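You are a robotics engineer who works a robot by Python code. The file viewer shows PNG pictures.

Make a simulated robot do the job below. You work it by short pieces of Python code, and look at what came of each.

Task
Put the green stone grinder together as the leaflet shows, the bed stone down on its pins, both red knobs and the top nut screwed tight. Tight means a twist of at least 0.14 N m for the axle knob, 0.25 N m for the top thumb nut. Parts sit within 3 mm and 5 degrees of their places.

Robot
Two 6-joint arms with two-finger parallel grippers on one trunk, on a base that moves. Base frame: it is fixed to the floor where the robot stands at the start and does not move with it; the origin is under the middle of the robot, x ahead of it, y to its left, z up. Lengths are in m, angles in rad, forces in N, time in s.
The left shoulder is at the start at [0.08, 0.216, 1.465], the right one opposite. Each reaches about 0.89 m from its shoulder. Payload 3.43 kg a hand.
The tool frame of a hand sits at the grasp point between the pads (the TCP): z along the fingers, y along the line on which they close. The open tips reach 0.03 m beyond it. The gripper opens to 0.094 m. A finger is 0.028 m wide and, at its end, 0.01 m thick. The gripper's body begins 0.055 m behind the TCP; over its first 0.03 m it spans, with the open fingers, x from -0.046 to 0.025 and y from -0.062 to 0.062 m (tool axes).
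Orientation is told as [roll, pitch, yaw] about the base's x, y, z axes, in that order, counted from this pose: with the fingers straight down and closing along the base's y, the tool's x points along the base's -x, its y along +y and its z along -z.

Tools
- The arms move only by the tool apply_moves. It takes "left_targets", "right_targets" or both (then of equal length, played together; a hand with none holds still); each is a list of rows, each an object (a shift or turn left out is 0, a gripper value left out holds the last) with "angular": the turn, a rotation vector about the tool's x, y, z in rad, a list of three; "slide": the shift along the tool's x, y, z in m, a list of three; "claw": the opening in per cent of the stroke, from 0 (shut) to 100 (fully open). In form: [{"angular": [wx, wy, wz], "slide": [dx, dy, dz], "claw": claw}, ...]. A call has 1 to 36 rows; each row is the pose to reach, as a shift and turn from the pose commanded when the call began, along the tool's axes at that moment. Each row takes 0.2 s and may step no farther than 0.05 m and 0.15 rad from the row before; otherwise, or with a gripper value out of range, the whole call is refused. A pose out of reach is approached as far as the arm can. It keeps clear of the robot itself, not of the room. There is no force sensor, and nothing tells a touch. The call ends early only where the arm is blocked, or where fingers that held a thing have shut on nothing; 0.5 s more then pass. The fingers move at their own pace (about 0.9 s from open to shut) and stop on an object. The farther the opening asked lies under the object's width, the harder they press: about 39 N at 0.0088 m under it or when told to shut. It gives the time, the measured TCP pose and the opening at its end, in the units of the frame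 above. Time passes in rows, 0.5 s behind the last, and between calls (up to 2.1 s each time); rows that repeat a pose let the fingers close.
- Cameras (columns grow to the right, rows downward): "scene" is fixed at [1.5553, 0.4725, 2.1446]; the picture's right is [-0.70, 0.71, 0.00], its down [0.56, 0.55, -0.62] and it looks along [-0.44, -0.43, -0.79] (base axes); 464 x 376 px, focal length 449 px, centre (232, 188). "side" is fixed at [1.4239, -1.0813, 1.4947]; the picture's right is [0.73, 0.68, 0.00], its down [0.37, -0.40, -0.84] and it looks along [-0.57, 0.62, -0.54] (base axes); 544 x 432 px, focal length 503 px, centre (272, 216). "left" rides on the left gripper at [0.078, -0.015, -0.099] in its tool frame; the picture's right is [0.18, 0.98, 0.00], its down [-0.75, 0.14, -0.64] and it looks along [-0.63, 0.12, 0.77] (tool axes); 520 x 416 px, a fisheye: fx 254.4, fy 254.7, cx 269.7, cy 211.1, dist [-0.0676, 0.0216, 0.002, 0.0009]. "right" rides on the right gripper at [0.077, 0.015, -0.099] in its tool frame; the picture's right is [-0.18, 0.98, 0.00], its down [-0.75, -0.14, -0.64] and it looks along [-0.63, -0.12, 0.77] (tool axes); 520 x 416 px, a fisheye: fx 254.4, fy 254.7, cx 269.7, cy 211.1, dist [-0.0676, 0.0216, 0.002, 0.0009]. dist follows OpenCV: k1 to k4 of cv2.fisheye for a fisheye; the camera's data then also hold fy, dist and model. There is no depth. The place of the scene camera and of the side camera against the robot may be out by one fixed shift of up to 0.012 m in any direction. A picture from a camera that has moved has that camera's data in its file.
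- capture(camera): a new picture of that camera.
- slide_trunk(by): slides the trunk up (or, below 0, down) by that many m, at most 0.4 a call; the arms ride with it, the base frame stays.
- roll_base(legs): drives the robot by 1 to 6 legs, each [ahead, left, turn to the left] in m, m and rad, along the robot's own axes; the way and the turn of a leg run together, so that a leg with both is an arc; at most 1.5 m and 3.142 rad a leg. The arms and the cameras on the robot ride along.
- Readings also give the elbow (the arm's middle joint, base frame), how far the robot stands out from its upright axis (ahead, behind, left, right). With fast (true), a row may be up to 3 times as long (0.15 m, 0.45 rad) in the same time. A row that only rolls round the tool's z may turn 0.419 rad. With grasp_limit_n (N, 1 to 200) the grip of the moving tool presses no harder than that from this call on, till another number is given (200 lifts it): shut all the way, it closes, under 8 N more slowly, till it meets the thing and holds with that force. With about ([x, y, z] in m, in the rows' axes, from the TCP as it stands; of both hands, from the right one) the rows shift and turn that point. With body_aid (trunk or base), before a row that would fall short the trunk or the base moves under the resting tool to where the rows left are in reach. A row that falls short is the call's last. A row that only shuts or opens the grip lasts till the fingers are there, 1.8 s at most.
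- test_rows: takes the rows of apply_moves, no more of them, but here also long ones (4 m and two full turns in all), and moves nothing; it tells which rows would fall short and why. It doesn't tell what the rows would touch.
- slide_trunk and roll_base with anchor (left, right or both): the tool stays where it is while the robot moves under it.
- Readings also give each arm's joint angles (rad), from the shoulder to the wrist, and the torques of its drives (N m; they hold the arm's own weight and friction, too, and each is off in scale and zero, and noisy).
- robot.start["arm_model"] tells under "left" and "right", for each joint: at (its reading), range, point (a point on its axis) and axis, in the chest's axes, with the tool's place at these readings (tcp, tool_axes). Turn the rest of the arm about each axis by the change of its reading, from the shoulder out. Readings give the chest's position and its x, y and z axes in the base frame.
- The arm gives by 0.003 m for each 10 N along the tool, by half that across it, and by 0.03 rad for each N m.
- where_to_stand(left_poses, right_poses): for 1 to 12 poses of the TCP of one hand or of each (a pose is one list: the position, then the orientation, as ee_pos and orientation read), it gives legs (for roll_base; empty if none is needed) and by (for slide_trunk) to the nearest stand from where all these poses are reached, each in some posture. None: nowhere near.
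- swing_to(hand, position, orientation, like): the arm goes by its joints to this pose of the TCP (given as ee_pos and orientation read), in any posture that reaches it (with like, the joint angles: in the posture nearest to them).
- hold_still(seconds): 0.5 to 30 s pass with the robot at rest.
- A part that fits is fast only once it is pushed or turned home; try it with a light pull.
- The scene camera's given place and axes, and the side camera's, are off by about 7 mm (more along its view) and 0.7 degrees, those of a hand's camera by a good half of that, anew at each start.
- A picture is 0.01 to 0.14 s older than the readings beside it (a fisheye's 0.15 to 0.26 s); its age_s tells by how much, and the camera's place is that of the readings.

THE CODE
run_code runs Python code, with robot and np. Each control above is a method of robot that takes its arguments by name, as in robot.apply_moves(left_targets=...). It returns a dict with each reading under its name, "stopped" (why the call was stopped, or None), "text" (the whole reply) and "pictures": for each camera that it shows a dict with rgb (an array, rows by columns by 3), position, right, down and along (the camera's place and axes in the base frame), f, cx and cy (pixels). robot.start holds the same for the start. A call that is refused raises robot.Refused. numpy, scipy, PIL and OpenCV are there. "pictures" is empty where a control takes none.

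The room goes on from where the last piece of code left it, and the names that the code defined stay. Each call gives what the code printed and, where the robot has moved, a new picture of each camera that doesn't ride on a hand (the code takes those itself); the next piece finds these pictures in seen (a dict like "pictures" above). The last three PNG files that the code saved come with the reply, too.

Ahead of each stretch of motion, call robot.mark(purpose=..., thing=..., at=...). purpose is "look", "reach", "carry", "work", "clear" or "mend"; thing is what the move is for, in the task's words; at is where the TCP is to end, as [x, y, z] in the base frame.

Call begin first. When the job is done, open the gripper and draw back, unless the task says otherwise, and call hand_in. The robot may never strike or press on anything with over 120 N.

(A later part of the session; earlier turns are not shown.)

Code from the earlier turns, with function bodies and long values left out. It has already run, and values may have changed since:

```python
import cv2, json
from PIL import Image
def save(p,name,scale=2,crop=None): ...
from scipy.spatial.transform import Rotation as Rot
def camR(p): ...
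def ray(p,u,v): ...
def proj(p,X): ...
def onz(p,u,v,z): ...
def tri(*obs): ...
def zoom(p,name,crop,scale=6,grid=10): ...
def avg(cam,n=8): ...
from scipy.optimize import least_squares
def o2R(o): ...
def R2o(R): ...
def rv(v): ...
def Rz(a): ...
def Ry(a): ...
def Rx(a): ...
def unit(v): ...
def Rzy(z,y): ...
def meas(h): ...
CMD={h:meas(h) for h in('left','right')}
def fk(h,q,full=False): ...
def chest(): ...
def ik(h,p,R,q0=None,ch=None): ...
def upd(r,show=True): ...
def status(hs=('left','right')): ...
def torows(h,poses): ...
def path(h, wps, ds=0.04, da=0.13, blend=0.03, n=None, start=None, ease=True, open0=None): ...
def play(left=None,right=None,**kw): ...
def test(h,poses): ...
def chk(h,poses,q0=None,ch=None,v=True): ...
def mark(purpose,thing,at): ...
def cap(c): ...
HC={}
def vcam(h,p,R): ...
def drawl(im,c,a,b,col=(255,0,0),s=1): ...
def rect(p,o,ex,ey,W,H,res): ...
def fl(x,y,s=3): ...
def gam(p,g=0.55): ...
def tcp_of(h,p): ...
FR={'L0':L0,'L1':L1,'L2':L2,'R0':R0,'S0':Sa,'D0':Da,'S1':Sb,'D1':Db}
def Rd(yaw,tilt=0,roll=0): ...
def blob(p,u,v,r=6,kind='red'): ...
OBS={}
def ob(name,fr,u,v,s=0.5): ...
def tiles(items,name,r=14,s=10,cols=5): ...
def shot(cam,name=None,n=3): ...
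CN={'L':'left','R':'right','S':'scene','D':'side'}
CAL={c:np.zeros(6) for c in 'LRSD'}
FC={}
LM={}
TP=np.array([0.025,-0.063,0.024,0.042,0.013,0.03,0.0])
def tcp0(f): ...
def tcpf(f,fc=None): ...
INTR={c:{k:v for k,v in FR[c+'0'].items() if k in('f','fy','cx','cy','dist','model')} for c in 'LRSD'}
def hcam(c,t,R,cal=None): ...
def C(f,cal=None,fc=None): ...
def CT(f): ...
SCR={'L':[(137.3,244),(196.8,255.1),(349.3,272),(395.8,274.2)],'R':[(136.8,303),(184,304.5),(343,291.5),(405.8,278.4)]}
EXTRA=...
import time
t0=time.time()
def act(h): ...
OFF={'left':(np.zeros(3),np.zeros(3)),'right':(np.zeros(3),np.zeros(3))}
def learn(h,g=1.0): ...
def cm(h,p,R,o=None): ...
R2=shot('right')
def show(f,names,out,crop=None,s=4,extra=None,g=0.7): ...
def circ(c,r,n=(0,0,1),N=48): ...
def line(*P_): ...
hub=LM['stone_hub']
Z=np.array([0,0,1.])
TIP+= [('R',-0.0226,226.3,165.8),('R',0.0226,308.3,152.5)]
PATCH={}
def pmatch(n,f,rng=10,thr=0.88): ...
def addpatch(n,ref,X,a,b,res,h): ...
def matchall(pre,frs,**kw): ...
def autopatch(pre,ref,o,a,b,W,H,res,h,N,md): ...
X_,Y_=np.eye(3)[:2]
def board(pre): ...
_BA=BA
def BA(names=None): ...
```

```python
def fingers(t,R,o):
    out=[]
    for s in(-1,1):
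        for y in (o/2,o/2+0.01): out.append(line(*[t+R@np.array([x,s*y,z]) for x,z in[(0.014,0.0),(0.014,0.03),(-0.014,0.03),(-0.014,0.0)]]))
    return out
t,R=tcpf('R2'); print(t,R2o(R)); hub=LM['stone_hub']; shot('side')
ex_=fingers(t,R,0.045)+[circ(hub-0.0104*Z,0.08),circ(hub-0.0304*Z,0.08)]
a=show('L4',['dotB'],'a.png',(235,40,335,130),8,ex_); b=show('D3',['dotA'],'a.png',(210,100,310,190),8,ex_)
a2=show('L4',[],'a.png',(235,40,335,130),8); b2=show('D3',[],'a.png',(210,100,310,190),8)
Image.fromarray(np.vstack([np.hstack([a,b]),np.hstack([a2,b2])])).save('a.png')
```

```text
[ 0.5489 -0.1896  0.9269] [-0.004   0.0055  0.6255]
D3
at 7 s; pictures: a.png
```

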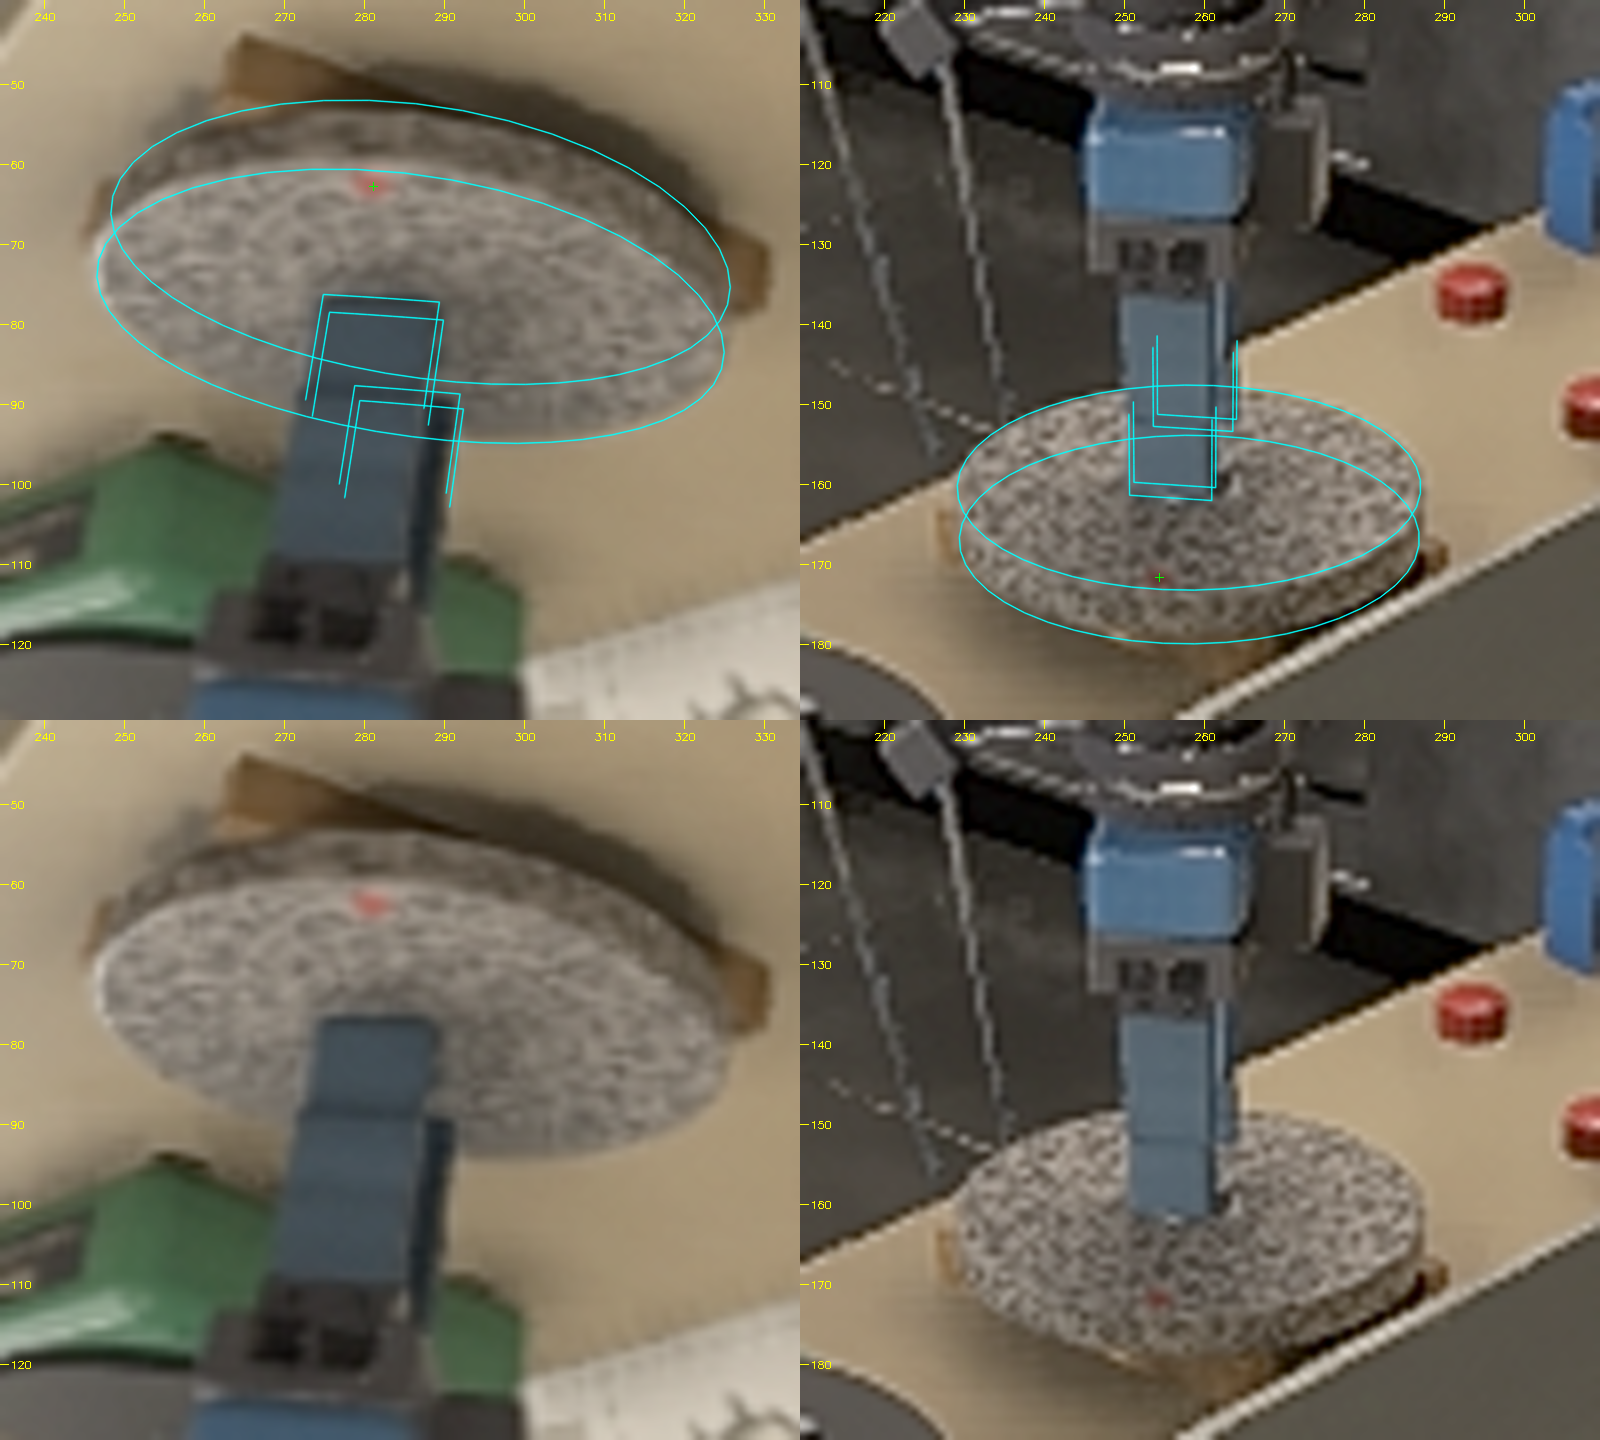

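```python
learn('right',0.8)
g=cm('right',[0.5502,-0.1886,0.918],Rd(35.7))
def hold(h,o=None,n=1,at=None): 
    p,R=(at or CMD[h])[:2]; return [(p,R,o)]*n
play(right=[(g[0],g[1],0.045),(g[0],g[1],0.0)]); status('right')
R3=shot('right'); t,R=tcpf('R3')
show('R3',['dotA','dotB','stone_hub'],'a.png',(120,30,420,280),4,[circ(hub,0.011)])
```

```text
off right [-0.8 -0.5 -1.7] [-0.0009  0.001   0.0004]
right p [ 0.5504 -0.1886  0.9181] o [-0.003, 0.001, 0.624] open 0.031 | err mm [-0.6 -0.5 -1.6] rot [-0.004  0.     0.001]
   q [-0.058, 0.326, 0.0, 1.328, -0.002, -1.655, -0.567] tau [-0.21, 14.01, -0.14, 6.31, -0.08, 0.16, 0.02]
t 8.6 base [0.0, -0.0017, 0.002] chest [0.0004, 0.0006, 1.4635]
R3 tcp [ 0.5486 -0.1883  0.9188] o [0.0001 0.0009 0.6261] err mm [-2.4 -0.2 -0.9] rot [-0.0013  0.0018  0.0034]
at 9 s; pictures: scene, side, a.png
```

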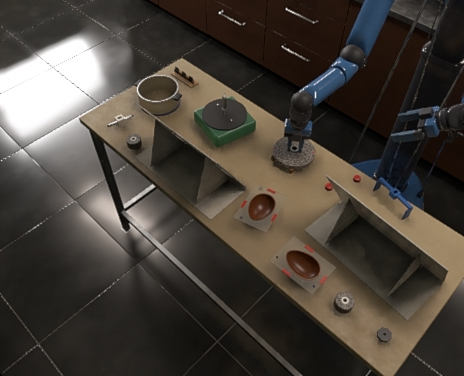

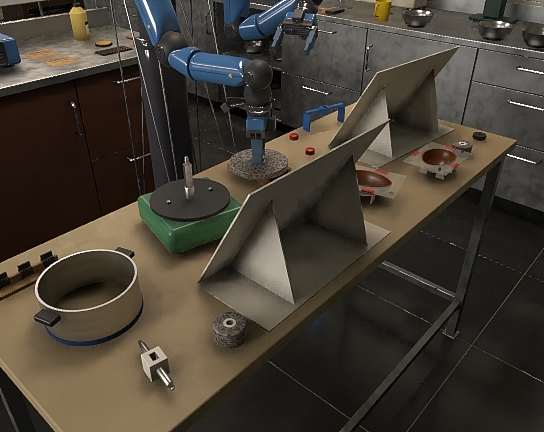

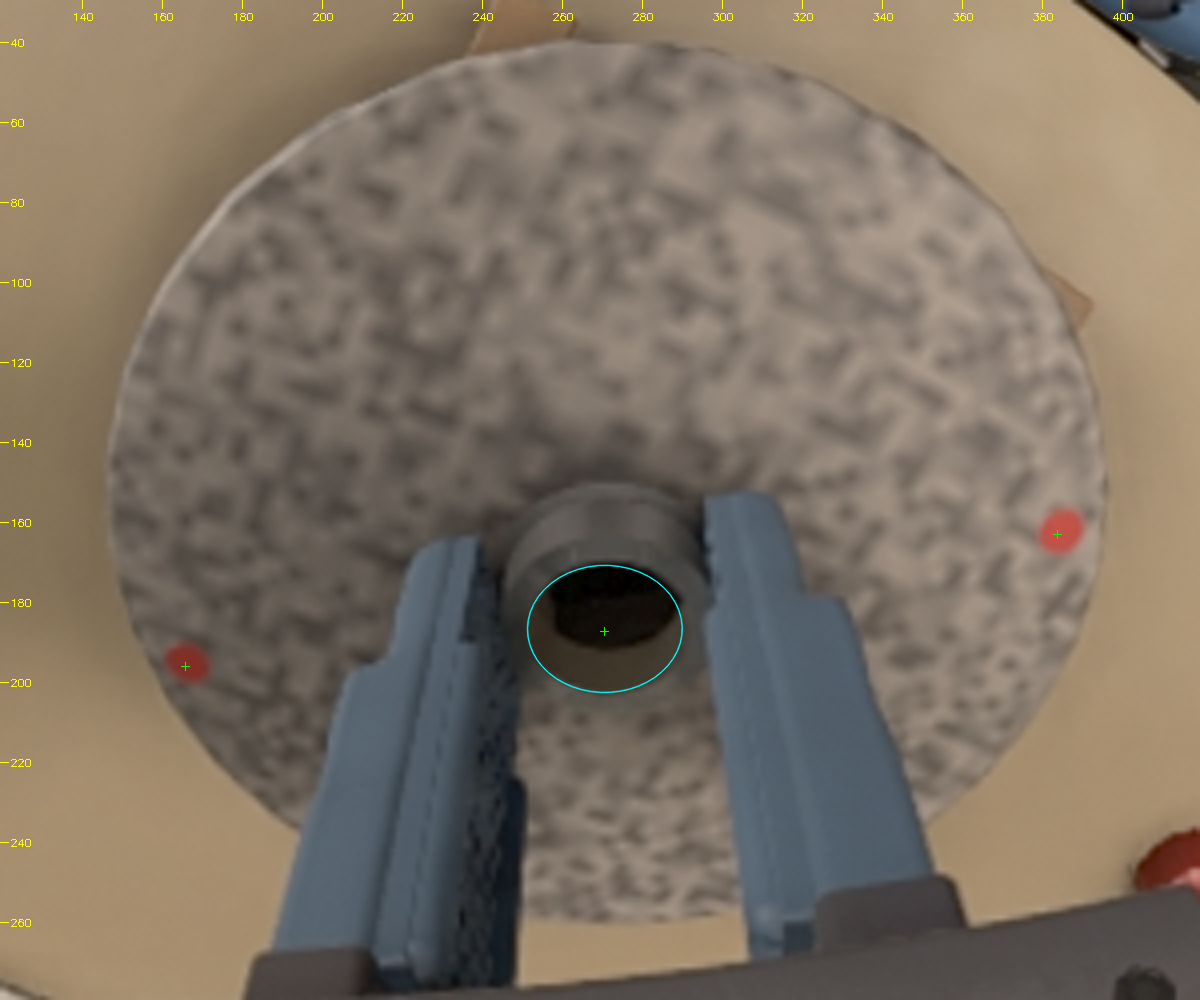

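```python
ob('dotA','R3',*blob(R3,166,195,9),0.3); ob('dotB','R3',*blob(R3,385,162,9),0.3); matchall('st',['R3'])
pr=path('right',[cm('right',[0.552,-0.192,0.965],Rd(34)),cm('right',[0.605,-0.335,1.06],Rd(0))],ds=0.03); chk('right',pr); print(test('right',pr))
mark('carry','bed stone',[0.6255,-0.492,0.975]); play(right=pr); status('right')
R4=shot('right'); shot('left'); shot('side')
show('R4',['pinA','pinB','shaft_top'],'a.png',None,3)
```

```text
st R3 6; 
right 9 maxerr 0.0 qmin [-0.05  0.33  0.    1.37  0.   -1.95 -0.56] qmax [ 0.22  0.58  0.    1.47  0.   -1.7  -0.22] qend [ 0.22  0.58  0.    1.37  0.   -1.95 -0.22] maxstep 0.07
every row is in reach
right p [ 0.6076 -0.3364  1.0597] o [-0.003, -0.001, 0.0] open 0.031 | err mm [ 1.8 -1.9 -2. ] rot [-0.004  0.     0.   ]
   q [0.223, 0.581, 0.0, 1.372, -0.003, -1.951, -0.223] tau [-0.28, 22.11, -0.05, 8.54, 0.01, 0.02, 0.04]
t 11.3 base [0.0, -0.0017, 0.002] chest [0.002, -0.0002, 1.4654]
R4 tcp [ 0.6058 -0.3369  1.061 ] o [-0.004  -0.0017 -0.0011] err mm [-0.1 -2.3 -0.7] rot [-0.0049 -0.0007 -0.0007]
L5 tcp [0.4018 0.1205 1.1206] o [-0.0016 -0.9563 -1.2251] err mm [1.8 0.5 0.6] rot [ 0.0031  0.0021 -0.0046]
D4
at 11 s; pictures: scene, side, a.png
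```

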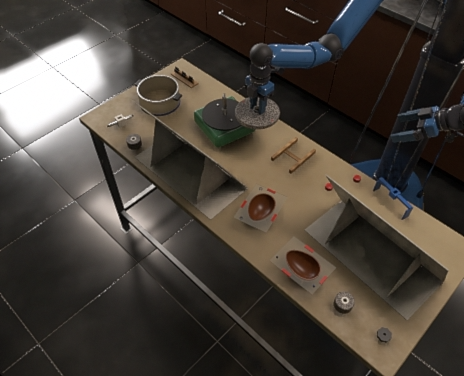

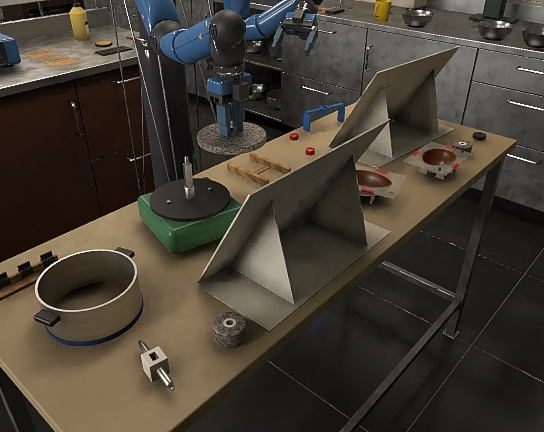

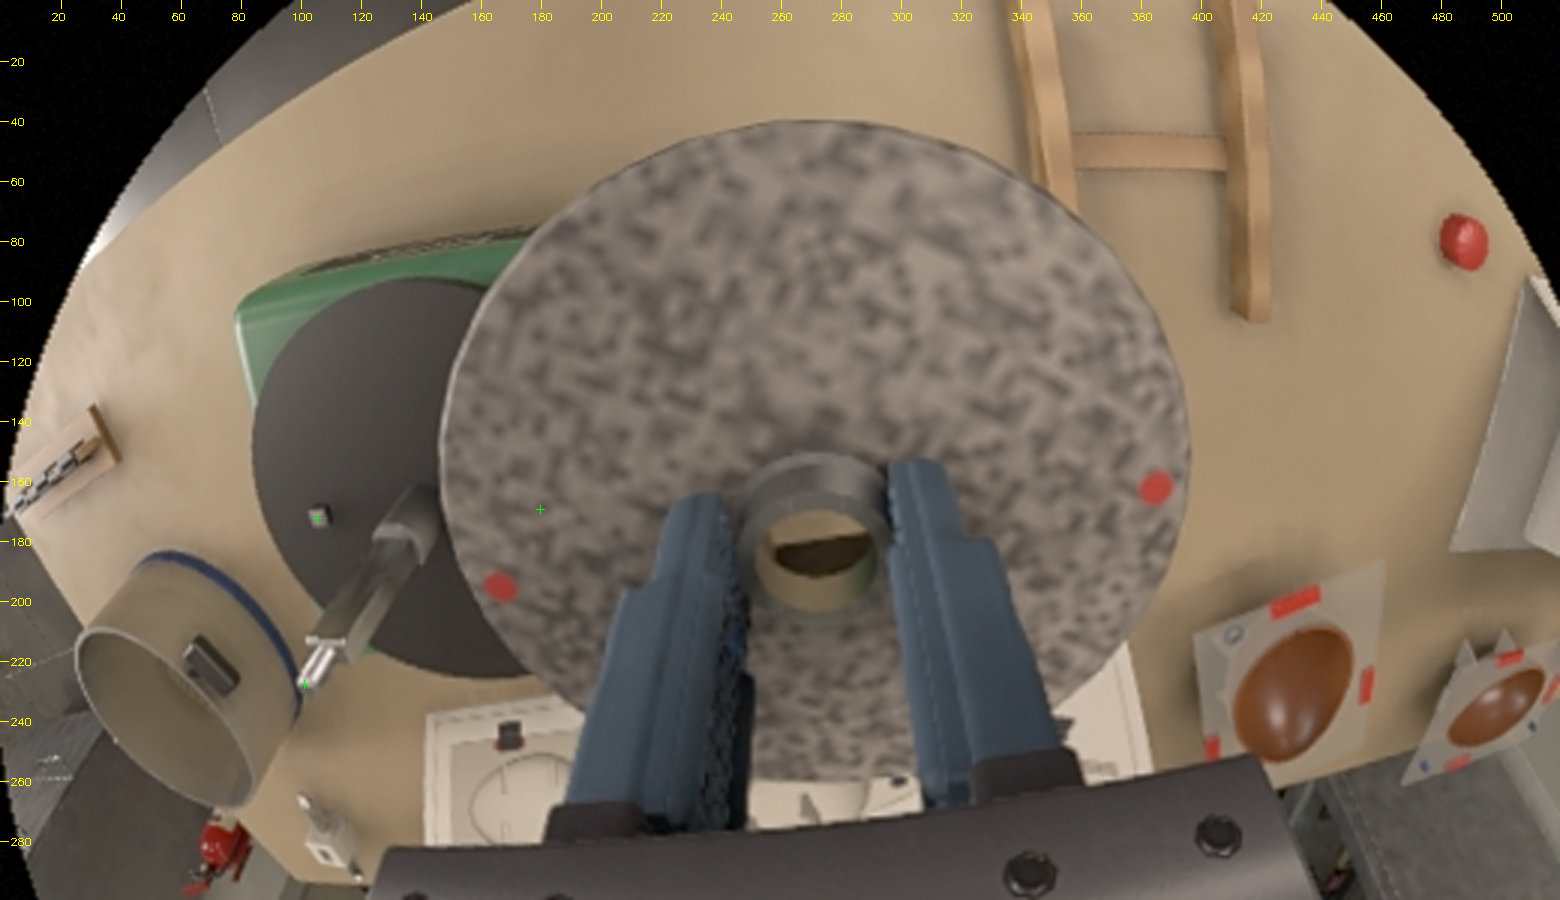

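```python
from scipy.ndimage import map_coordinates, gaussian_filter, gaussian_filter1d
def edges(c,P3,T3,rng=3.,minc=6):
    uv=proj(c,P3); tg=proj(c,P3+1e-4*T3)-uv; tg/=np.linalg.norm(tg,axis=1)[:,None]; nr=np.stack([-tg[:,1],tg[:,0]],1)
    s=np.arange(-rng-1,rng+1.01,0.1); im=c['rgb'].astype(float); prof=0
    for dt in(-1,0,1):
        Q=uv[:,None]+s[None,:,None]*nr[:,None]+dt*tg[:,None]
        prof=prof+np.stack([map_coordinates(im[...,k],[Q[...,1],Q[...,0]],order=1,mode='nearest') for k in range(3)],-1)/3
    g=np.linalg.norm(gaussian_filter1d(prof,5,axis=1,order=1),axis=2)*10; g[:,:10]=0; g[:,-10:]=0
    i=g.argmax(1); H,W=im.shape[:2]
    ok=(g.max(1)>minc)&(i>10)&(i<len(s)-11)&(uv[:,0]>3)&(uv[:,0]<W-4)&(uv[:,1]>3)&(uv[:,1]<H-4)
    return uv+s[i][:,None]*nr,nr,ok
def fit(model,x0,cams,rngs=(3,2,1.5),vis=None,prior=None,minc=6,v=True):
    # model(x,cam)->(points,tangents)
    x=np.array(x0,float)
    for rg in rngs:
        E=[]
        for k,c in enumerate(cams):
            P3,T3=model(x,c); e,n,ok=edges(c,P3,T3,rg,minc)
            if vis and vis[k]: ok&=vis[k](e[:,0],e[:,1])
            E.append((e,n,ok))
        def res(y,det=False):
            r=[(((proj(c,model(y,c)[0])-e)*n).sum(1))[ok] for c,(e,n,ok) in zip(cams,E)]
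            if det: return r
            if prior is not None: r.append((y-np.array(x0))/np.array(prior)*0.5)
            return np.concatenate(r)
        x=least_squares(res,x,loss='cauchy',f_scale=0.5,x_scale=0.001).x
    if v: print('fit',x,[(len(r),round(float(np.median(np.abs(r))),2)) for r in res(x,True) if len(r)])
    return x
def cm_circ(c,r,n=(0,0,1),N=90):
    p=circ(c,r,n,N)[:-1]; return p,np.cross(unit(n),p-np.array(c))/r
mod=lambda x,c:cm_circ(x[:3],x[3],N=120)
x0=[0.6257,-0.492,0.929,0.093]
cams=[C('R4'),C('D0'),C('S0'),C('L5'),C('R1')]
vis=[lambda u,v:np.hypot(u-271,(v-150)*1.13)>130,None,None,None,lambda u,v:np.hypot(u-270,v-211)<262]
xp=fit(mod,x0,cams,vis=vis)
ex_=[circ(xp[:3],xp[3]),line(xp[:3],xp[:3]+0.1*Z)]
a=show('R4',['pinA','pinB','shaft_top'],'a.png',(70,85,190,245),6,ex_); b=show('D0',['pinA','pinB','shaft_top'],'a.png',(145,145,235,225),12,ex_)
Image.fromarray(np.hstack([a,b])).save('a.png')
a=show('R4',[],'b.png',(90,155,160,235),11); b=show('L5',['pinA','pinB','shaft_top'],'b.png',(215,95,300,175),11,ex_[:1])
Image.fromarray(np.hstack([a,b])).save('b.png')
```

```text
fit [ 0.6267 -0.4912  0.928   0.0904] [(65, 0.32), (110, 0.18), (114, 0.2), (99, 0.19), (36, 0.18)]
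at 11 s; pictures: a.png, b.png
```

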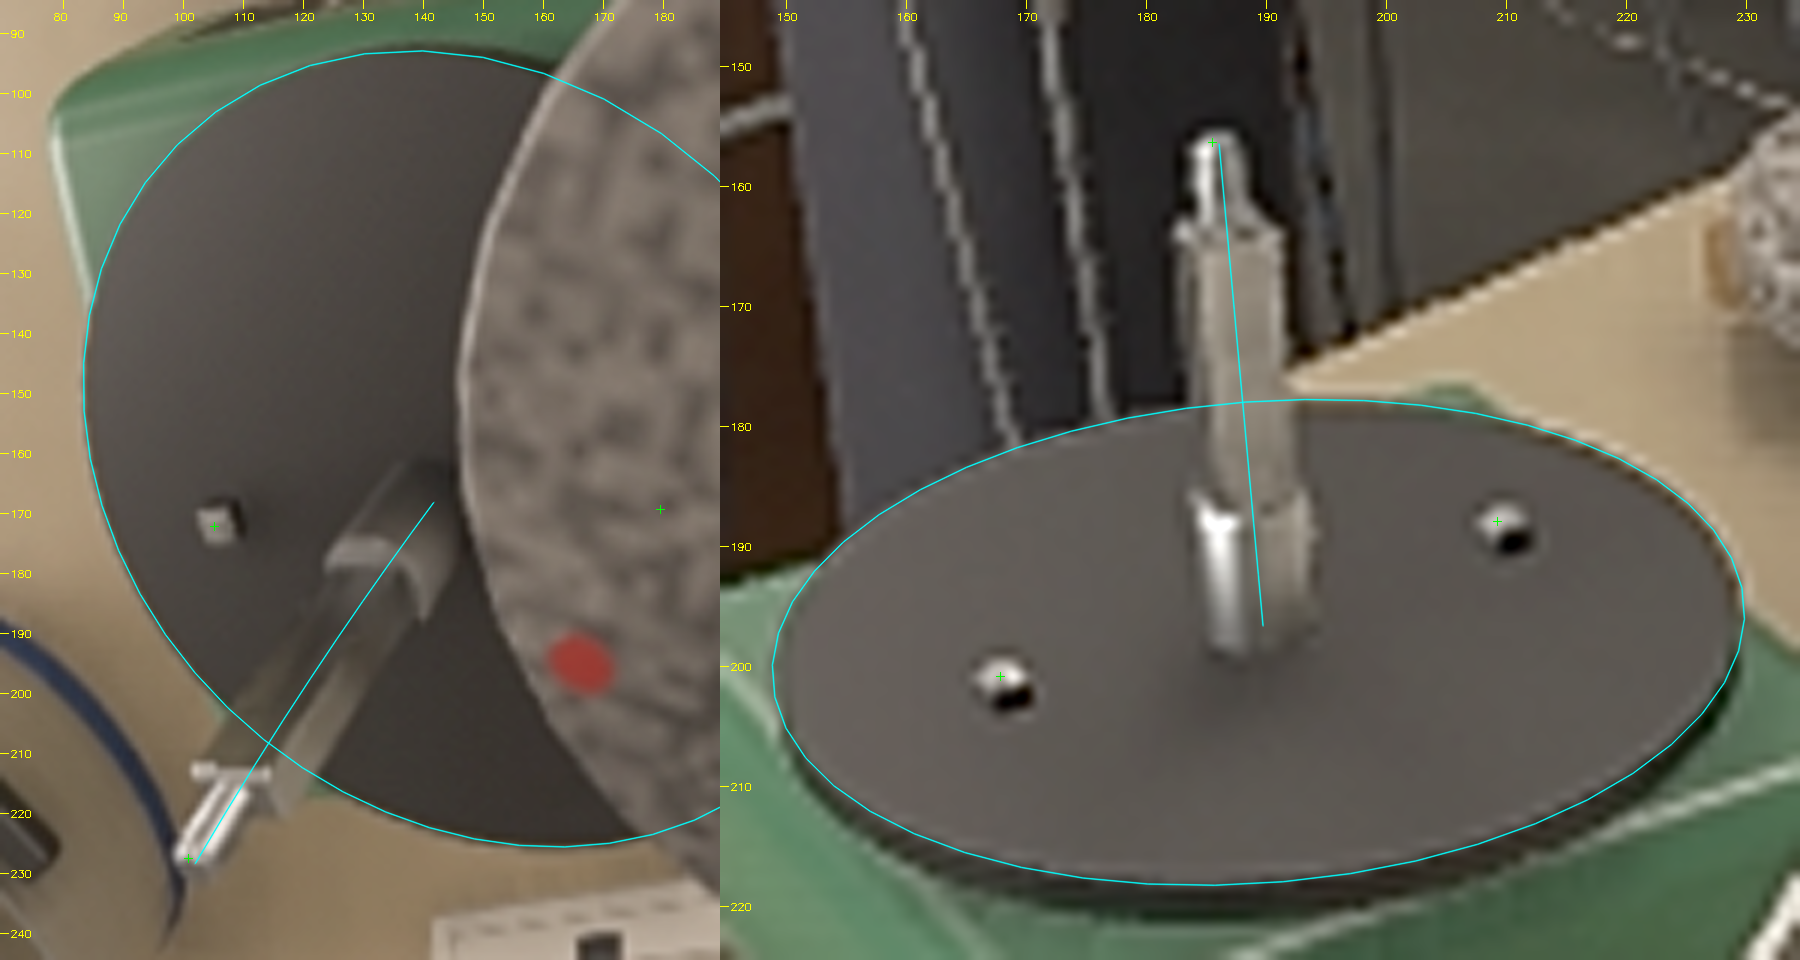

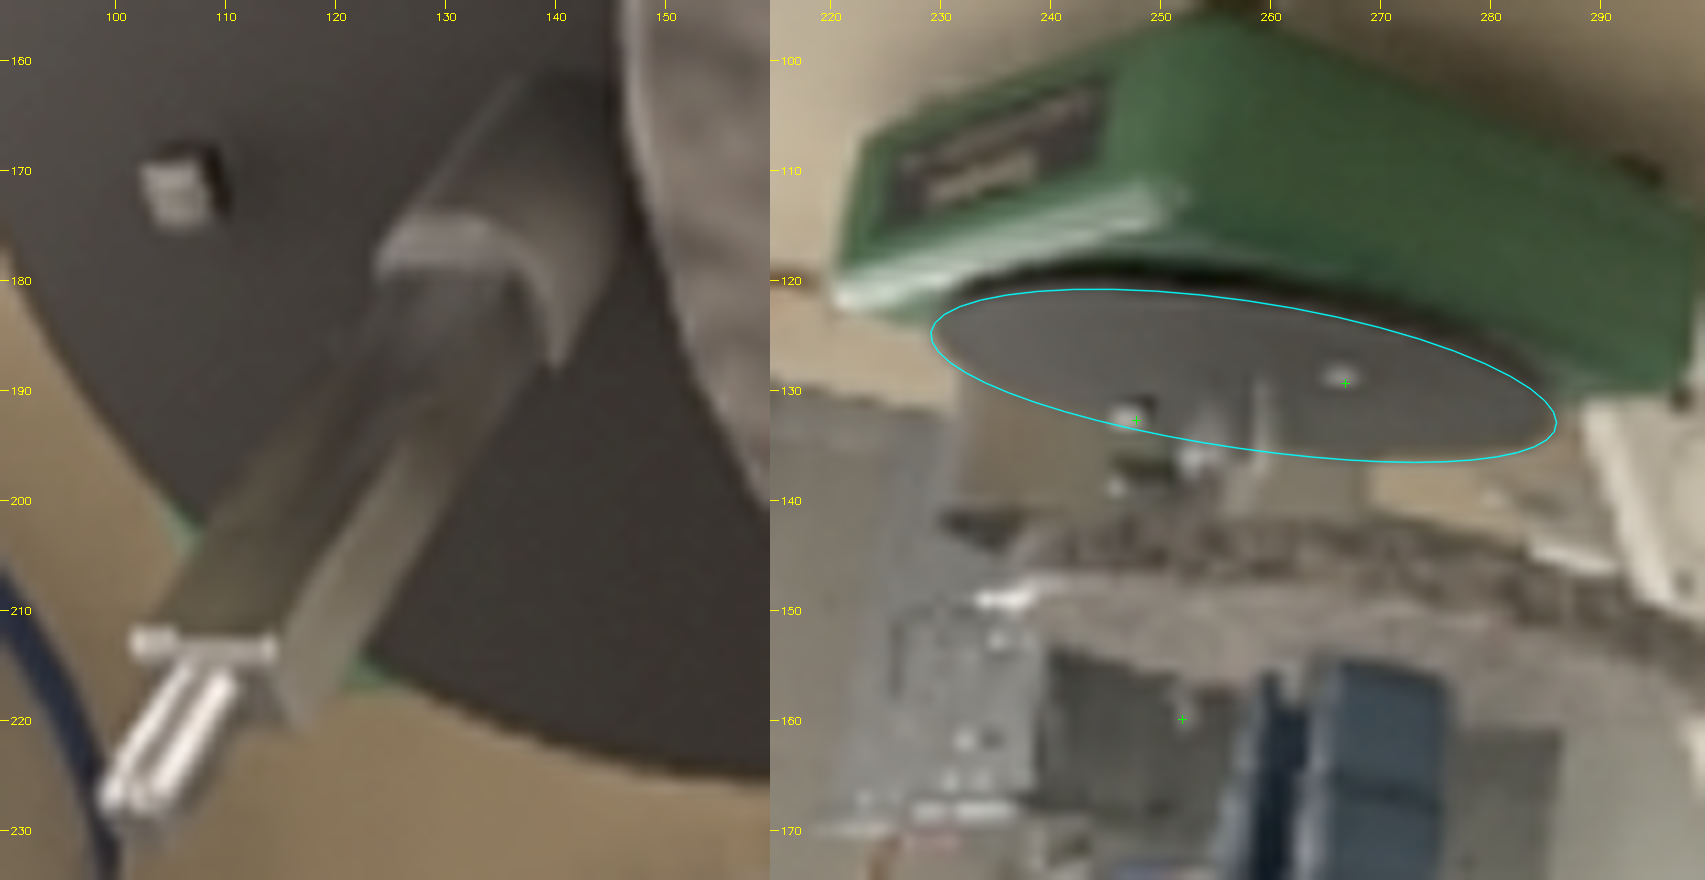

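```python
ob('pinA','R4',105.3,172,0.4); ob('shaft_top','R4',101.8,228,0.6); ob('pinA','L5',247,132.4,0.4); ob('pinB','L5',266.3,128.8,0.4); ob('shaft_top','L5',252.4,160,0.8); ob('shaft_top','D0',185.8,156.2,0.5)
ob('lf_br','R4',510.3,91.5,0.8); ob('eg_bl','R4',375,213.7,0.7)
ob('eg_br','R4',141.3,237.5,0.6); ob('eg_br','R1',55.5,212.3,1.0)
matchall('lfp',['L5']); matchall('egp',['L5','R4'])
EXTRA.append(lambda m:((m['pinA']+m['pinB'])/2-m['shaft_top'])[:2]/0.0003)
BA(['dotA','dotB','stone_hub','pinA','pinB','shaft_top','eg_br','eg_bl'])
xp=fit(mod,xp,[C(f) for f in('R4','D0','S0','L5','R1')],vis=vis)
d=LM['pinB']-LM['pinA']; gy=np.degrees(np.arctan2(d[1],d[0]))-90; print('yaw',gy,np.linalg.norm(d))
def stone_in_hand(f):
    c=CT(f); a=blob(c,166,195,9); b=blob(c,385,162,9); Ld=np.linalg.norm(LM['dotA']-LM['dotB'])
    z=0.031
    for i in range(4):
        A,B=onz(c,*a,z),onz(c,*b,z); z=c['position'][2]+(z-c['position'][2])*Ld/np.linalg.norm(A-B)
    print(f,'in hand',(A+B)/2,np.degrees(np.arctan2((B-A)[0],(B-A)[1])))
    fit(lambda x,c:cm_circ(x[:3],0.0805,[x[3],x[4],1]),np.r_[(A+B)/2,0,0],[c],vis=[lambda u,v:(v<225)|((u>252)&(u<302))])
stone_in_hand('R3'); stone_in_hand('R4')
```

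```text
lfp L5 6; 
egp L5 15; egp R4 0; 
cost 273.5 n 330
L [ 2.5  5.7 -5.7 -1.1  0.3  2.8] +- [0.2 0.6 0.6 1.3 1.3 1.1]
R [-1.6 -3.1 -0.2 -2.6  3.2 -0.2] +- [0.3 0.7 0.6 2.2 2.1 1.3]
S [ 3.2 -7.6 -2.9 -0.4 -2.2 -5. ] +- [6.3 6.8 5.3 3.9 3.6 2.7]
D [-10.8  -1.6 -12.6   5.6  13.2  -2.7] +- [4.1 4.  4.  2.8 3.1 2.7]
TP [ 0.0228 -0.0642  0.0223  0.0406  0.0139  0.0293  0.001 ]
  big eg_br R1 [-71.1 -11.6]
  big eg_bl R4 [ -1.4 -11. ]
dotA [ 0.5924 -0.247   0.8866]
dotB [ 0.5084 -0.1298  0.8866]
stone_hub [ 0.5503 -0.1885  0.897 ]
pinA [ 0.6139 -0.5425  0.9339]
pinB [ 0.6365 -0.4411  0.9338]
shaft_top [ 0.6254 -0.4917  1.0279]
eg_br [ 0.7156 -0.5322  0.9475]
eg_bl [ 0.7889 -0.2014  0.856 ]
fit [ 0.6264 -0.4915  0.9279  0.0903] [(64, 0.2), (110, 0.12), (112, 0.21), (100, 0.11), (36, 0.21)]
yaw -12.530134549181184 0.10389972101436751
R3 in hand [-0.0004  0.0002  0.032 ] -0.2590488011467889
fit [ 0.0001 -0.0004  0.0331 -0.0138  0.0119] [(63, 0.33)]
R4 in hand [-0.0003  0.0002  0.032 ] -0.2749447124543452
fit [ 0.0003  0.0004  0.0325 -0.0026 -0.0026] [(64, 0.18)]
at 11 s; pictures: none, as the robot has not moved
```

```python
OBS.pop(('eg_br','R1')); OBS.pop(('eg_bl','R4')); LM.pop('eg_br')
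learn('right',0.7); G=np.array([0.6257,-0.4916,0])
Rs=Rd(-12.3)
pr=path('right',[cm('right',[0.612,-0.385,1.088],Rd(-4)),cm('right',G+1.092*Z,Rs)],ds=0.03,blend=0.015)
pr+=path('right',[cm('right',G+1.064*Z,Rs)],ds=0.012,start=pr[-1][:2]); chk('right',pr); print(test('right',pr+[cm('right',G+0.975*Z,Rs)]))
play(right=pr); status('right')
R5=shot('right'); shot('left'); shot('side'); shot('scene')
t,R=tcpf('R5'); sc=t+R@[0,0,0.032]; print('stone',sc)
ex_=[circ(sc,0.0803),circ(xp[:3],xp[3])]
show('R5',['shaft_top'],'a.png',None,3)
a=show('L6',['pinA','pinB','shaft_top'],'b.png',(210,115,300,195),10,ex_); b=show('D5',['pinA','pinB','shaft_top'],'b.png',(145,125,235,205),10,ex_)
Image.fromarray(np.hstack([a,b])).save('b.png')
```

```text
off right [ 0.2 -1.7 -1.7] [-0.0038  0.0004  0.0002]
right 11 maxerr 0.0 qmin [ 0.24  0.6   0.    0.94  0.   -1.98 -0.25] qmax [ 0.47  0.84  0.    1.37  0.   -1.77 -0.23] qend [ 0.47  0.82  0.    0.94  0.   -1.77 -0.25] maxstep 0.09
every row is in reach
right p [ 0.6251 -0.4918  1.0635] o [0.003, 0.005, -0.218] open 0.031 | err mm [-0.4 -1.9 -2.2] rot [ 0.     0.005 -0.003]
   q [0.468, 0.822, 0.0, 0.942, 0.002, -1.77, -0.25] tau [-0.66, 25.71, -0.08, 9.25, 0.02, 0.08, 0.02]
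t 13.8 base [0.0, -0.0017, 0.002] chest [0.0021, -0.0006, 1.4654]
R5 tcp [ 0.6248 -0.4917  1.0646] o [ 0.0039  0.0039 -0.2151] err mm [-0.6 -1.8 -1.1] rot [ 0.0009  0.0034 -0.0002]
L6 tcp [0.4019 0.1202 1.1206] o [-0.0014 -0.956  -1.2252] err mm [1.9 0.2 0.6] rot [ 0.0035  0.0021 -0.0046]
D5
S3
stone [ 0.6249 -0.4916  1.0321]
at 14 s; pictures: scene, side, a.png, b.png
```

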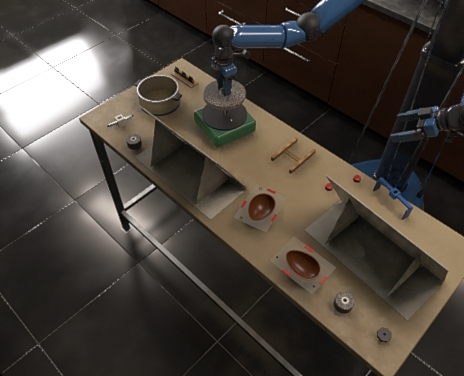

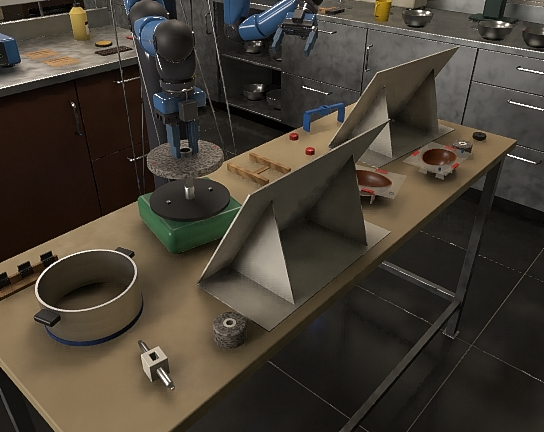

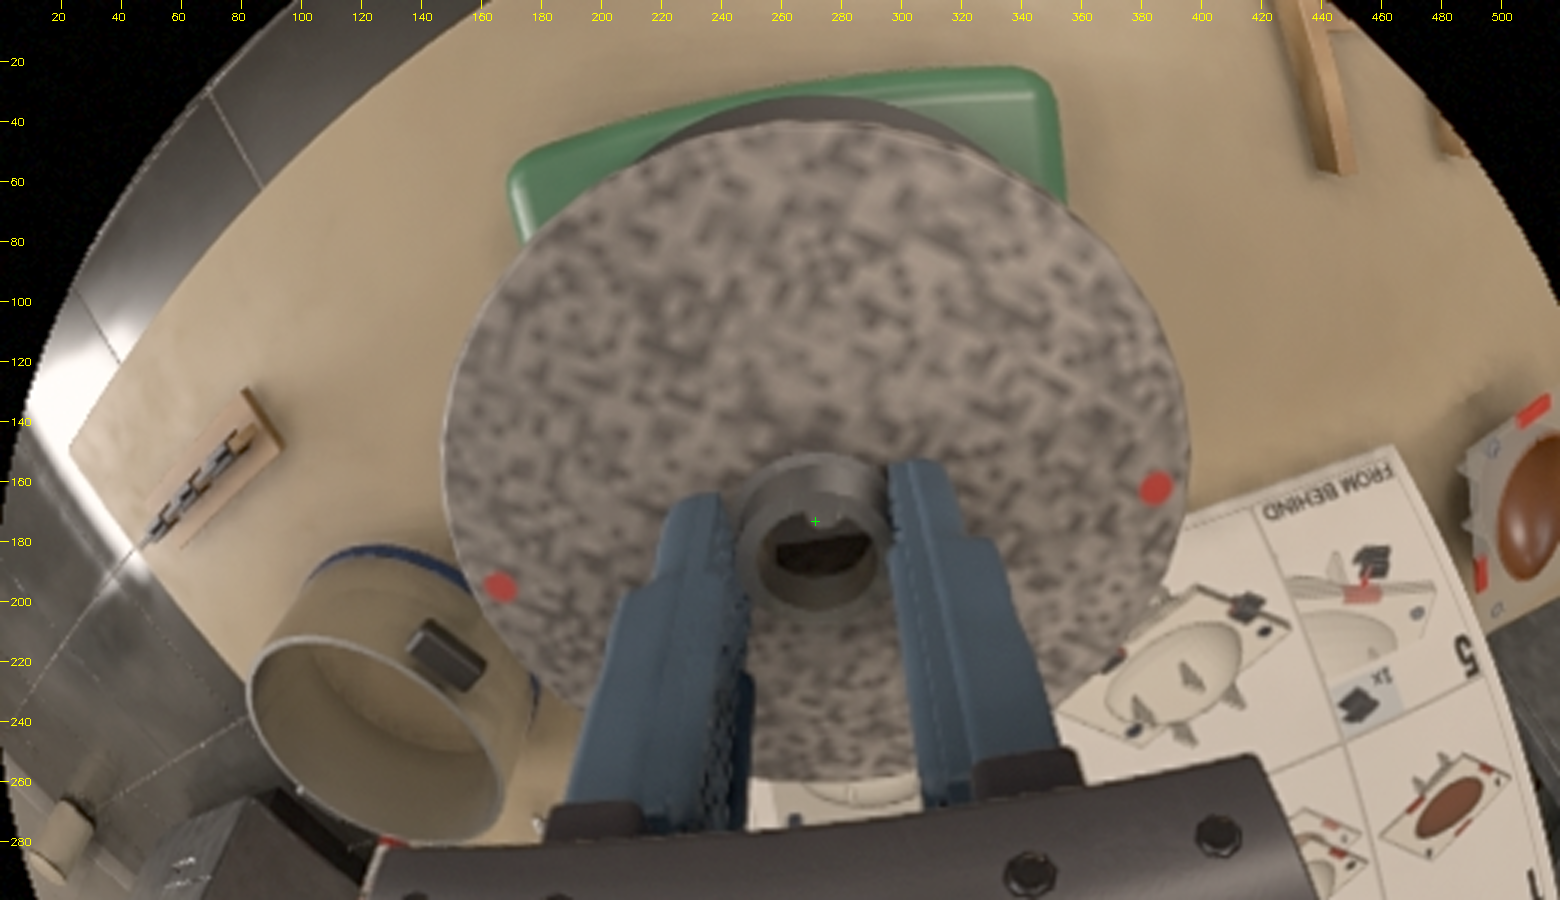

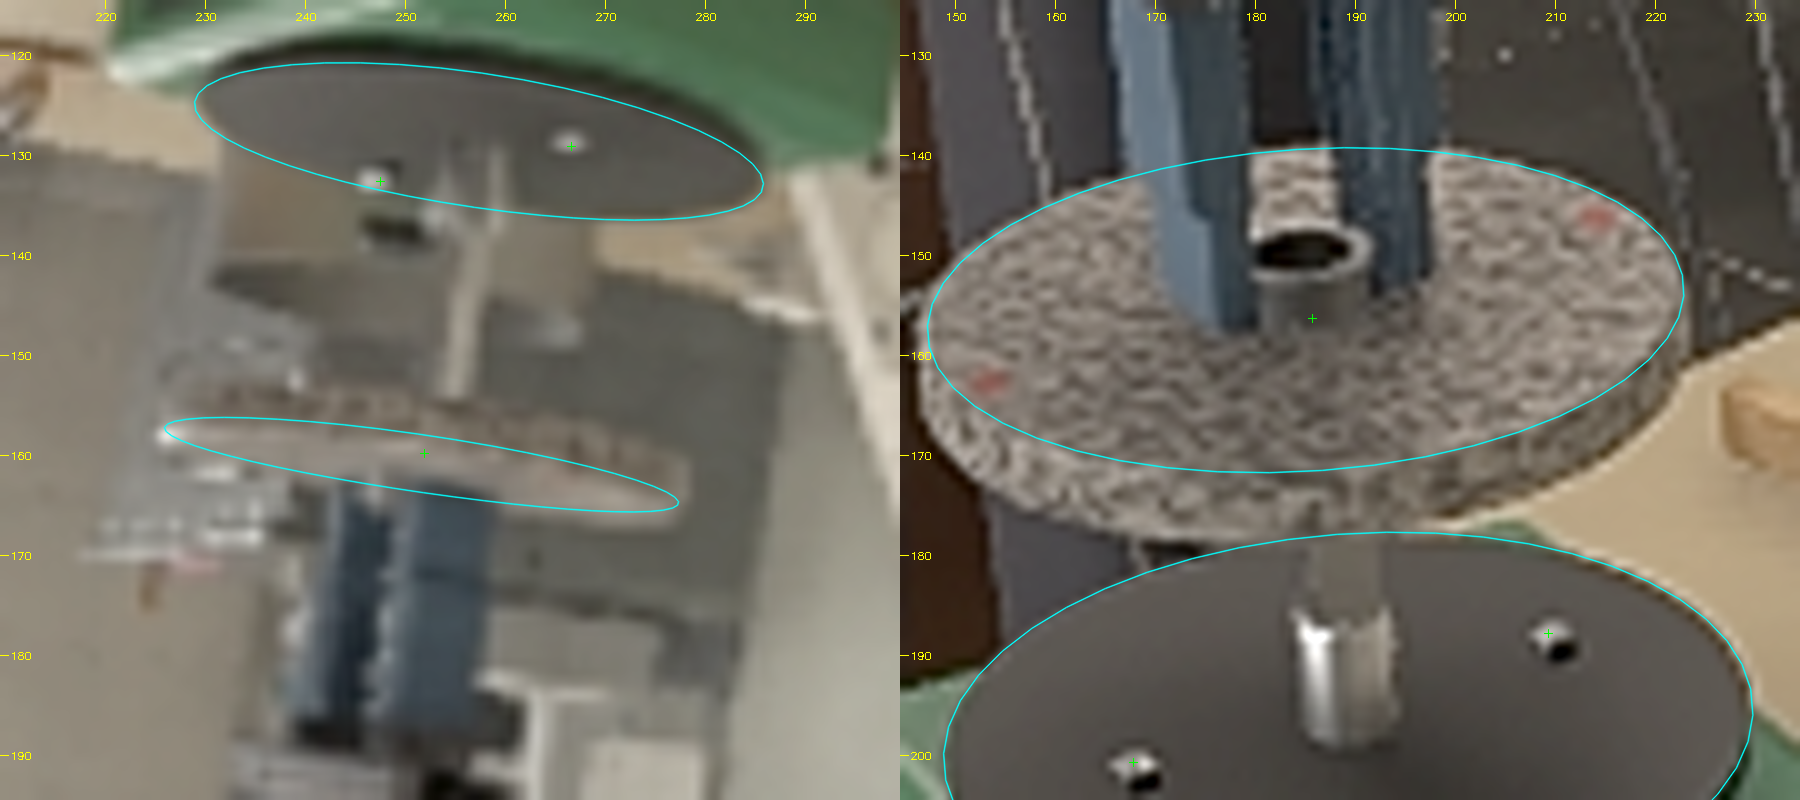

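```python
ob('eg_bl','R5',464,147.5,0.7); matchall('egp',['R5','L6']); matchall('lfp',['L6'])
ob('pinA','L6',247,132.4,0.4); ob('pinB','L6',266.3,128.7,0.4)
BA(['pinA','pinB','shaft_top'])
st=LM['shaft_top']
a=show('R5',['shaft_top'],'a.png',(240,145,305,215),12,[circ(st,0.004)],g=0.5); b=show('R5',[],'a.png',(240,145,305,215),12,g=0.5)
Image.fromarray(np.hstack([a,b])).save('a.png')
U=Rz(np.radians(gy))@Y_; F=Rz(np.radians(gy))@X_
im=rect(C('R5'),G+0.918*Z-0.14*F-0.14*U,U,F,0.28,0.12,0.0002); im[::50,::4]=(0,255,255); Image.fromarray(im).save('b.png')
print(tcpf('R5')[0],R2o(tcpf('R5')[1]))
```

```text
egp R5 7; egp L6 14; 
lfp L6 6; 
cost 91.1 n 387
L [ 2.6  5.8 -5.4 -0.   0.5  2.6] +- [0.2 0.6 0.5 1.2 1.3 1. ]
R [-2.1 -3.1 -0.2 -3.9  7.   0.3] +- [0.3 0.7 0.5 2.1 1.8 1.2]
S [ 2.9 -7.4 -2.9 -0.5 -1.9 -4.8] +- [6.2 6.7 5.2 3.9 3.6 2.7]
D [-11.4  -0.7 -11.9   6.1  13.8  -2.3] +- [4.1 3.9 3.8 2.8 3.1 2.7]
TP [ 0.0235 -0.0646  0.022   0.04    0.0137  0.0294  0.001 ]
pinA [ 0.6139 -0.5424  0.9334]
pinB [ 0.6361 -0.4406  0.9332]
shaft_top [ 0.6252 -0.4914  1.0277]
[ 0.6253 -0.4917  1.0651] [ 0.0047  0.0034 -0.2168]
at 14 s; pictures: a.png, b.png
```

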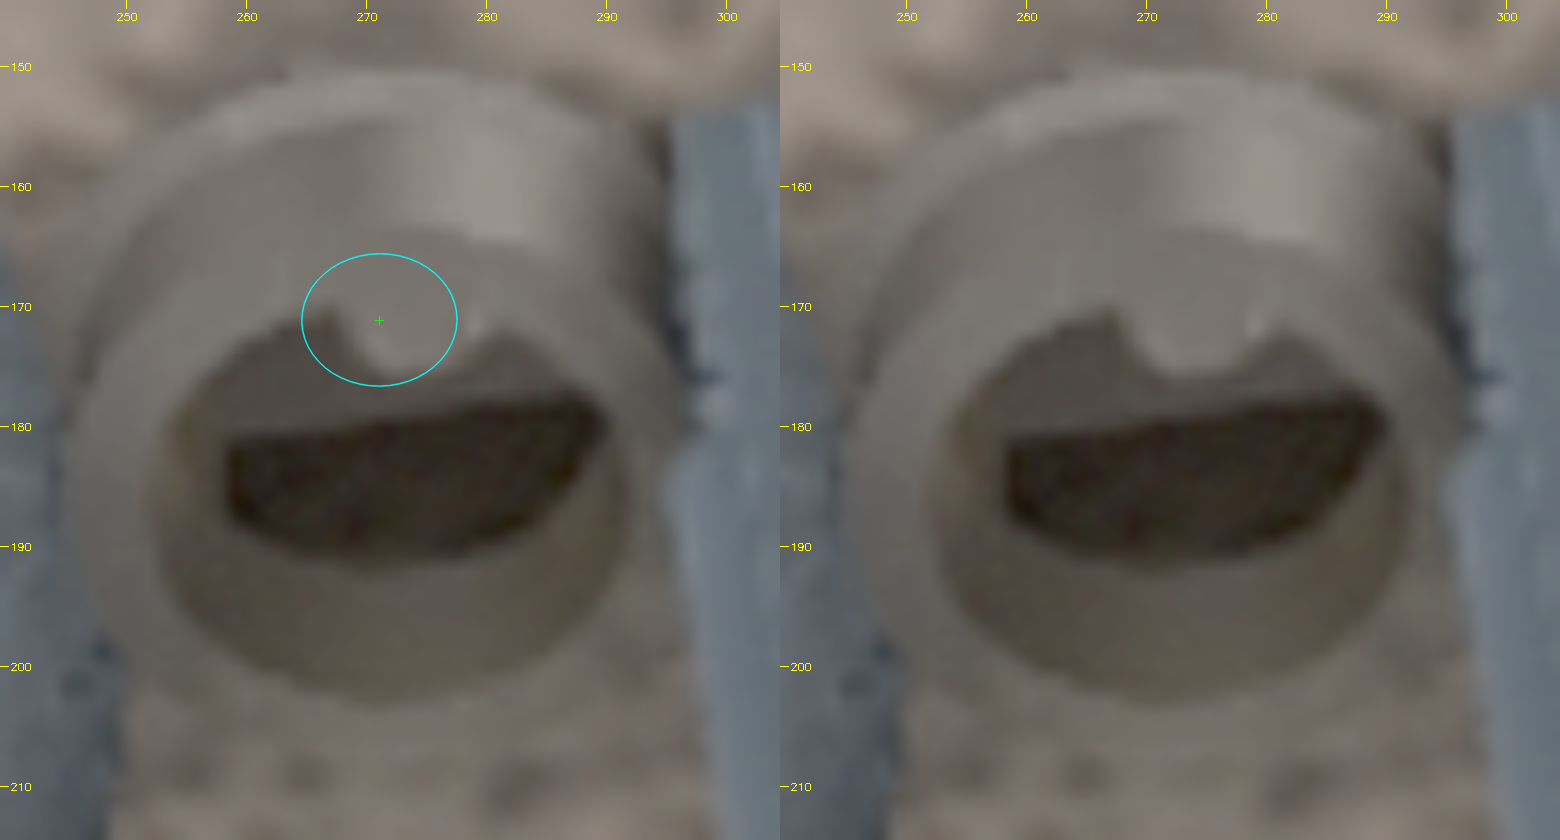

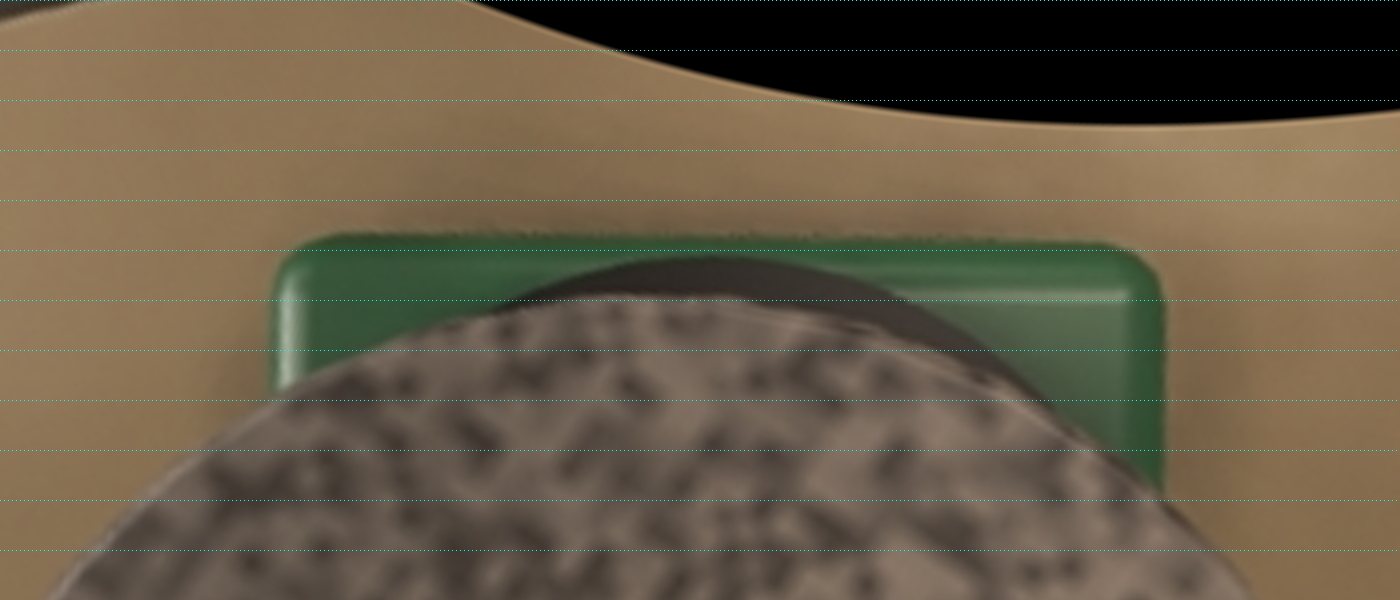

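```python
ob('shaft_top','R5',273.8,170.5,0.5); BA(['pinA','pinB','shaft_top']); stone_in_hand('R5')
t,R=tcpf('R5'); sh=onz(C('R5'),273.8,170.5,LM['shaft_top'][2]); hc=onz(CT('R5'),272,186.5,0.0215); print(sh,hc,t+R@hc)
learn('right',0.8)
G=np.r_[sh[:2],0]; Rs=Rd(-12.75); dh=Rs@np.r_[hc[:2],0]
pr=[cm('right',G-dh+z*Z,Rs) for z in(1.061,1.055,1.045,1.03,1.017,1.009)]
play(right=pr); status('right'); R6=shot('right'); stone_in_hand('R6')
st=LM['shaft_top']
def rectp(c,a,b,U_,F_): return line(*[c+i*a/2*U_+j*b/2*F_ for i,j in[(1,1),(1,-1),(-1,-1),(-1,1),(1,1)]])
a=show('R6',['shaft_top'],'a.png',(235,140,315,240),9,[circ(st,0.004),rectp(st-0.018*Z,0.016,0.010,U,F)],g=0.5); b=show('R6',[],'a.png',(110,0,430,300),3,[circ(G+0.928*Z,0.09)])
Image.fromarray(np.hstack([a,b])).save('a.png')
```

```text
cost 92.4 n 389
L [ 2.5  5.9 -5.3  0.1  0.9  2.5] +- [0.2 0.6 0.5 1.2 1.2 1. ]
R [-2.2 -3.  -0.1 -3.9  7.6  0.3] +- [0.3 0.7 0.5 2.1 1.7 1.2]
S [ 3.4 -7.8  0.2 -0.6 -1.8 -5. ] +- [6.3 6.8 4.8 3.9 3.6 2.6]
D [-9.7 -2.5 -9.9  5.2 12.8 -2.5] +- [3.9 3.8 3.6 2.8 3.  2.7]
TP [ 0.0235 -0.0647  0.0219  0.0399  0.0135  0.0293  0.001 ]
pinA [ 0.614  -0.5412  0.9338]
pinB [ 0.6359 -0.4393  0.9335]
shaft_top [ 0.6251 -0.49    1.028 ]
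R5 in hand [-0.0008  0.0005  0.0319] -0.2502223759669521
fit [-0.0003  0.0007  0.0326 -0.0045 -0.0027] [(58, 0.27)]
[ 0.6252 -0.4899  1.028 ] [-0.0006  0.0003  0.0215] [ 0.6258 -0.4916  1.0436]
off right [-0.2 -1.9 -0.8] [ 0.0005  0.0022 -0.0014]
right p [ 0.6229 -0.4895  1.0096] o [0.0, 0.0, -0.223] open 0.031 | err mm [-1.8 -1.4 -0.2] rot [ 0.     0.002 -0.002]
   q [0.466, 0.812, 0.0, 0.791, 0.0, -1.6, -0.243] tau [-0.06, 24.9, -0.07, 8.85, -0.06, 0.06, -0.08]
t 15.5 base [0.0, -0.0017, 0.002] chest [0.002, -0.0004, 1.4654]
R6 tcp [ 0.6212 -0.4886  1.0088] o [ 0.0001 -0.0015 -0.2245] err mm [-3.5 -0.5 -1. ] rot [ 0.0002  0.0008 -0.0034]
R6 in hand [-0.0008  0.0005  0.0319] -0.25055235508762097
fit [-0.0001  0.0006  0.0333 -0.0178  0.0051] [(63, 0.29)]
at 15 s; pictures: scene, side, a.png
```

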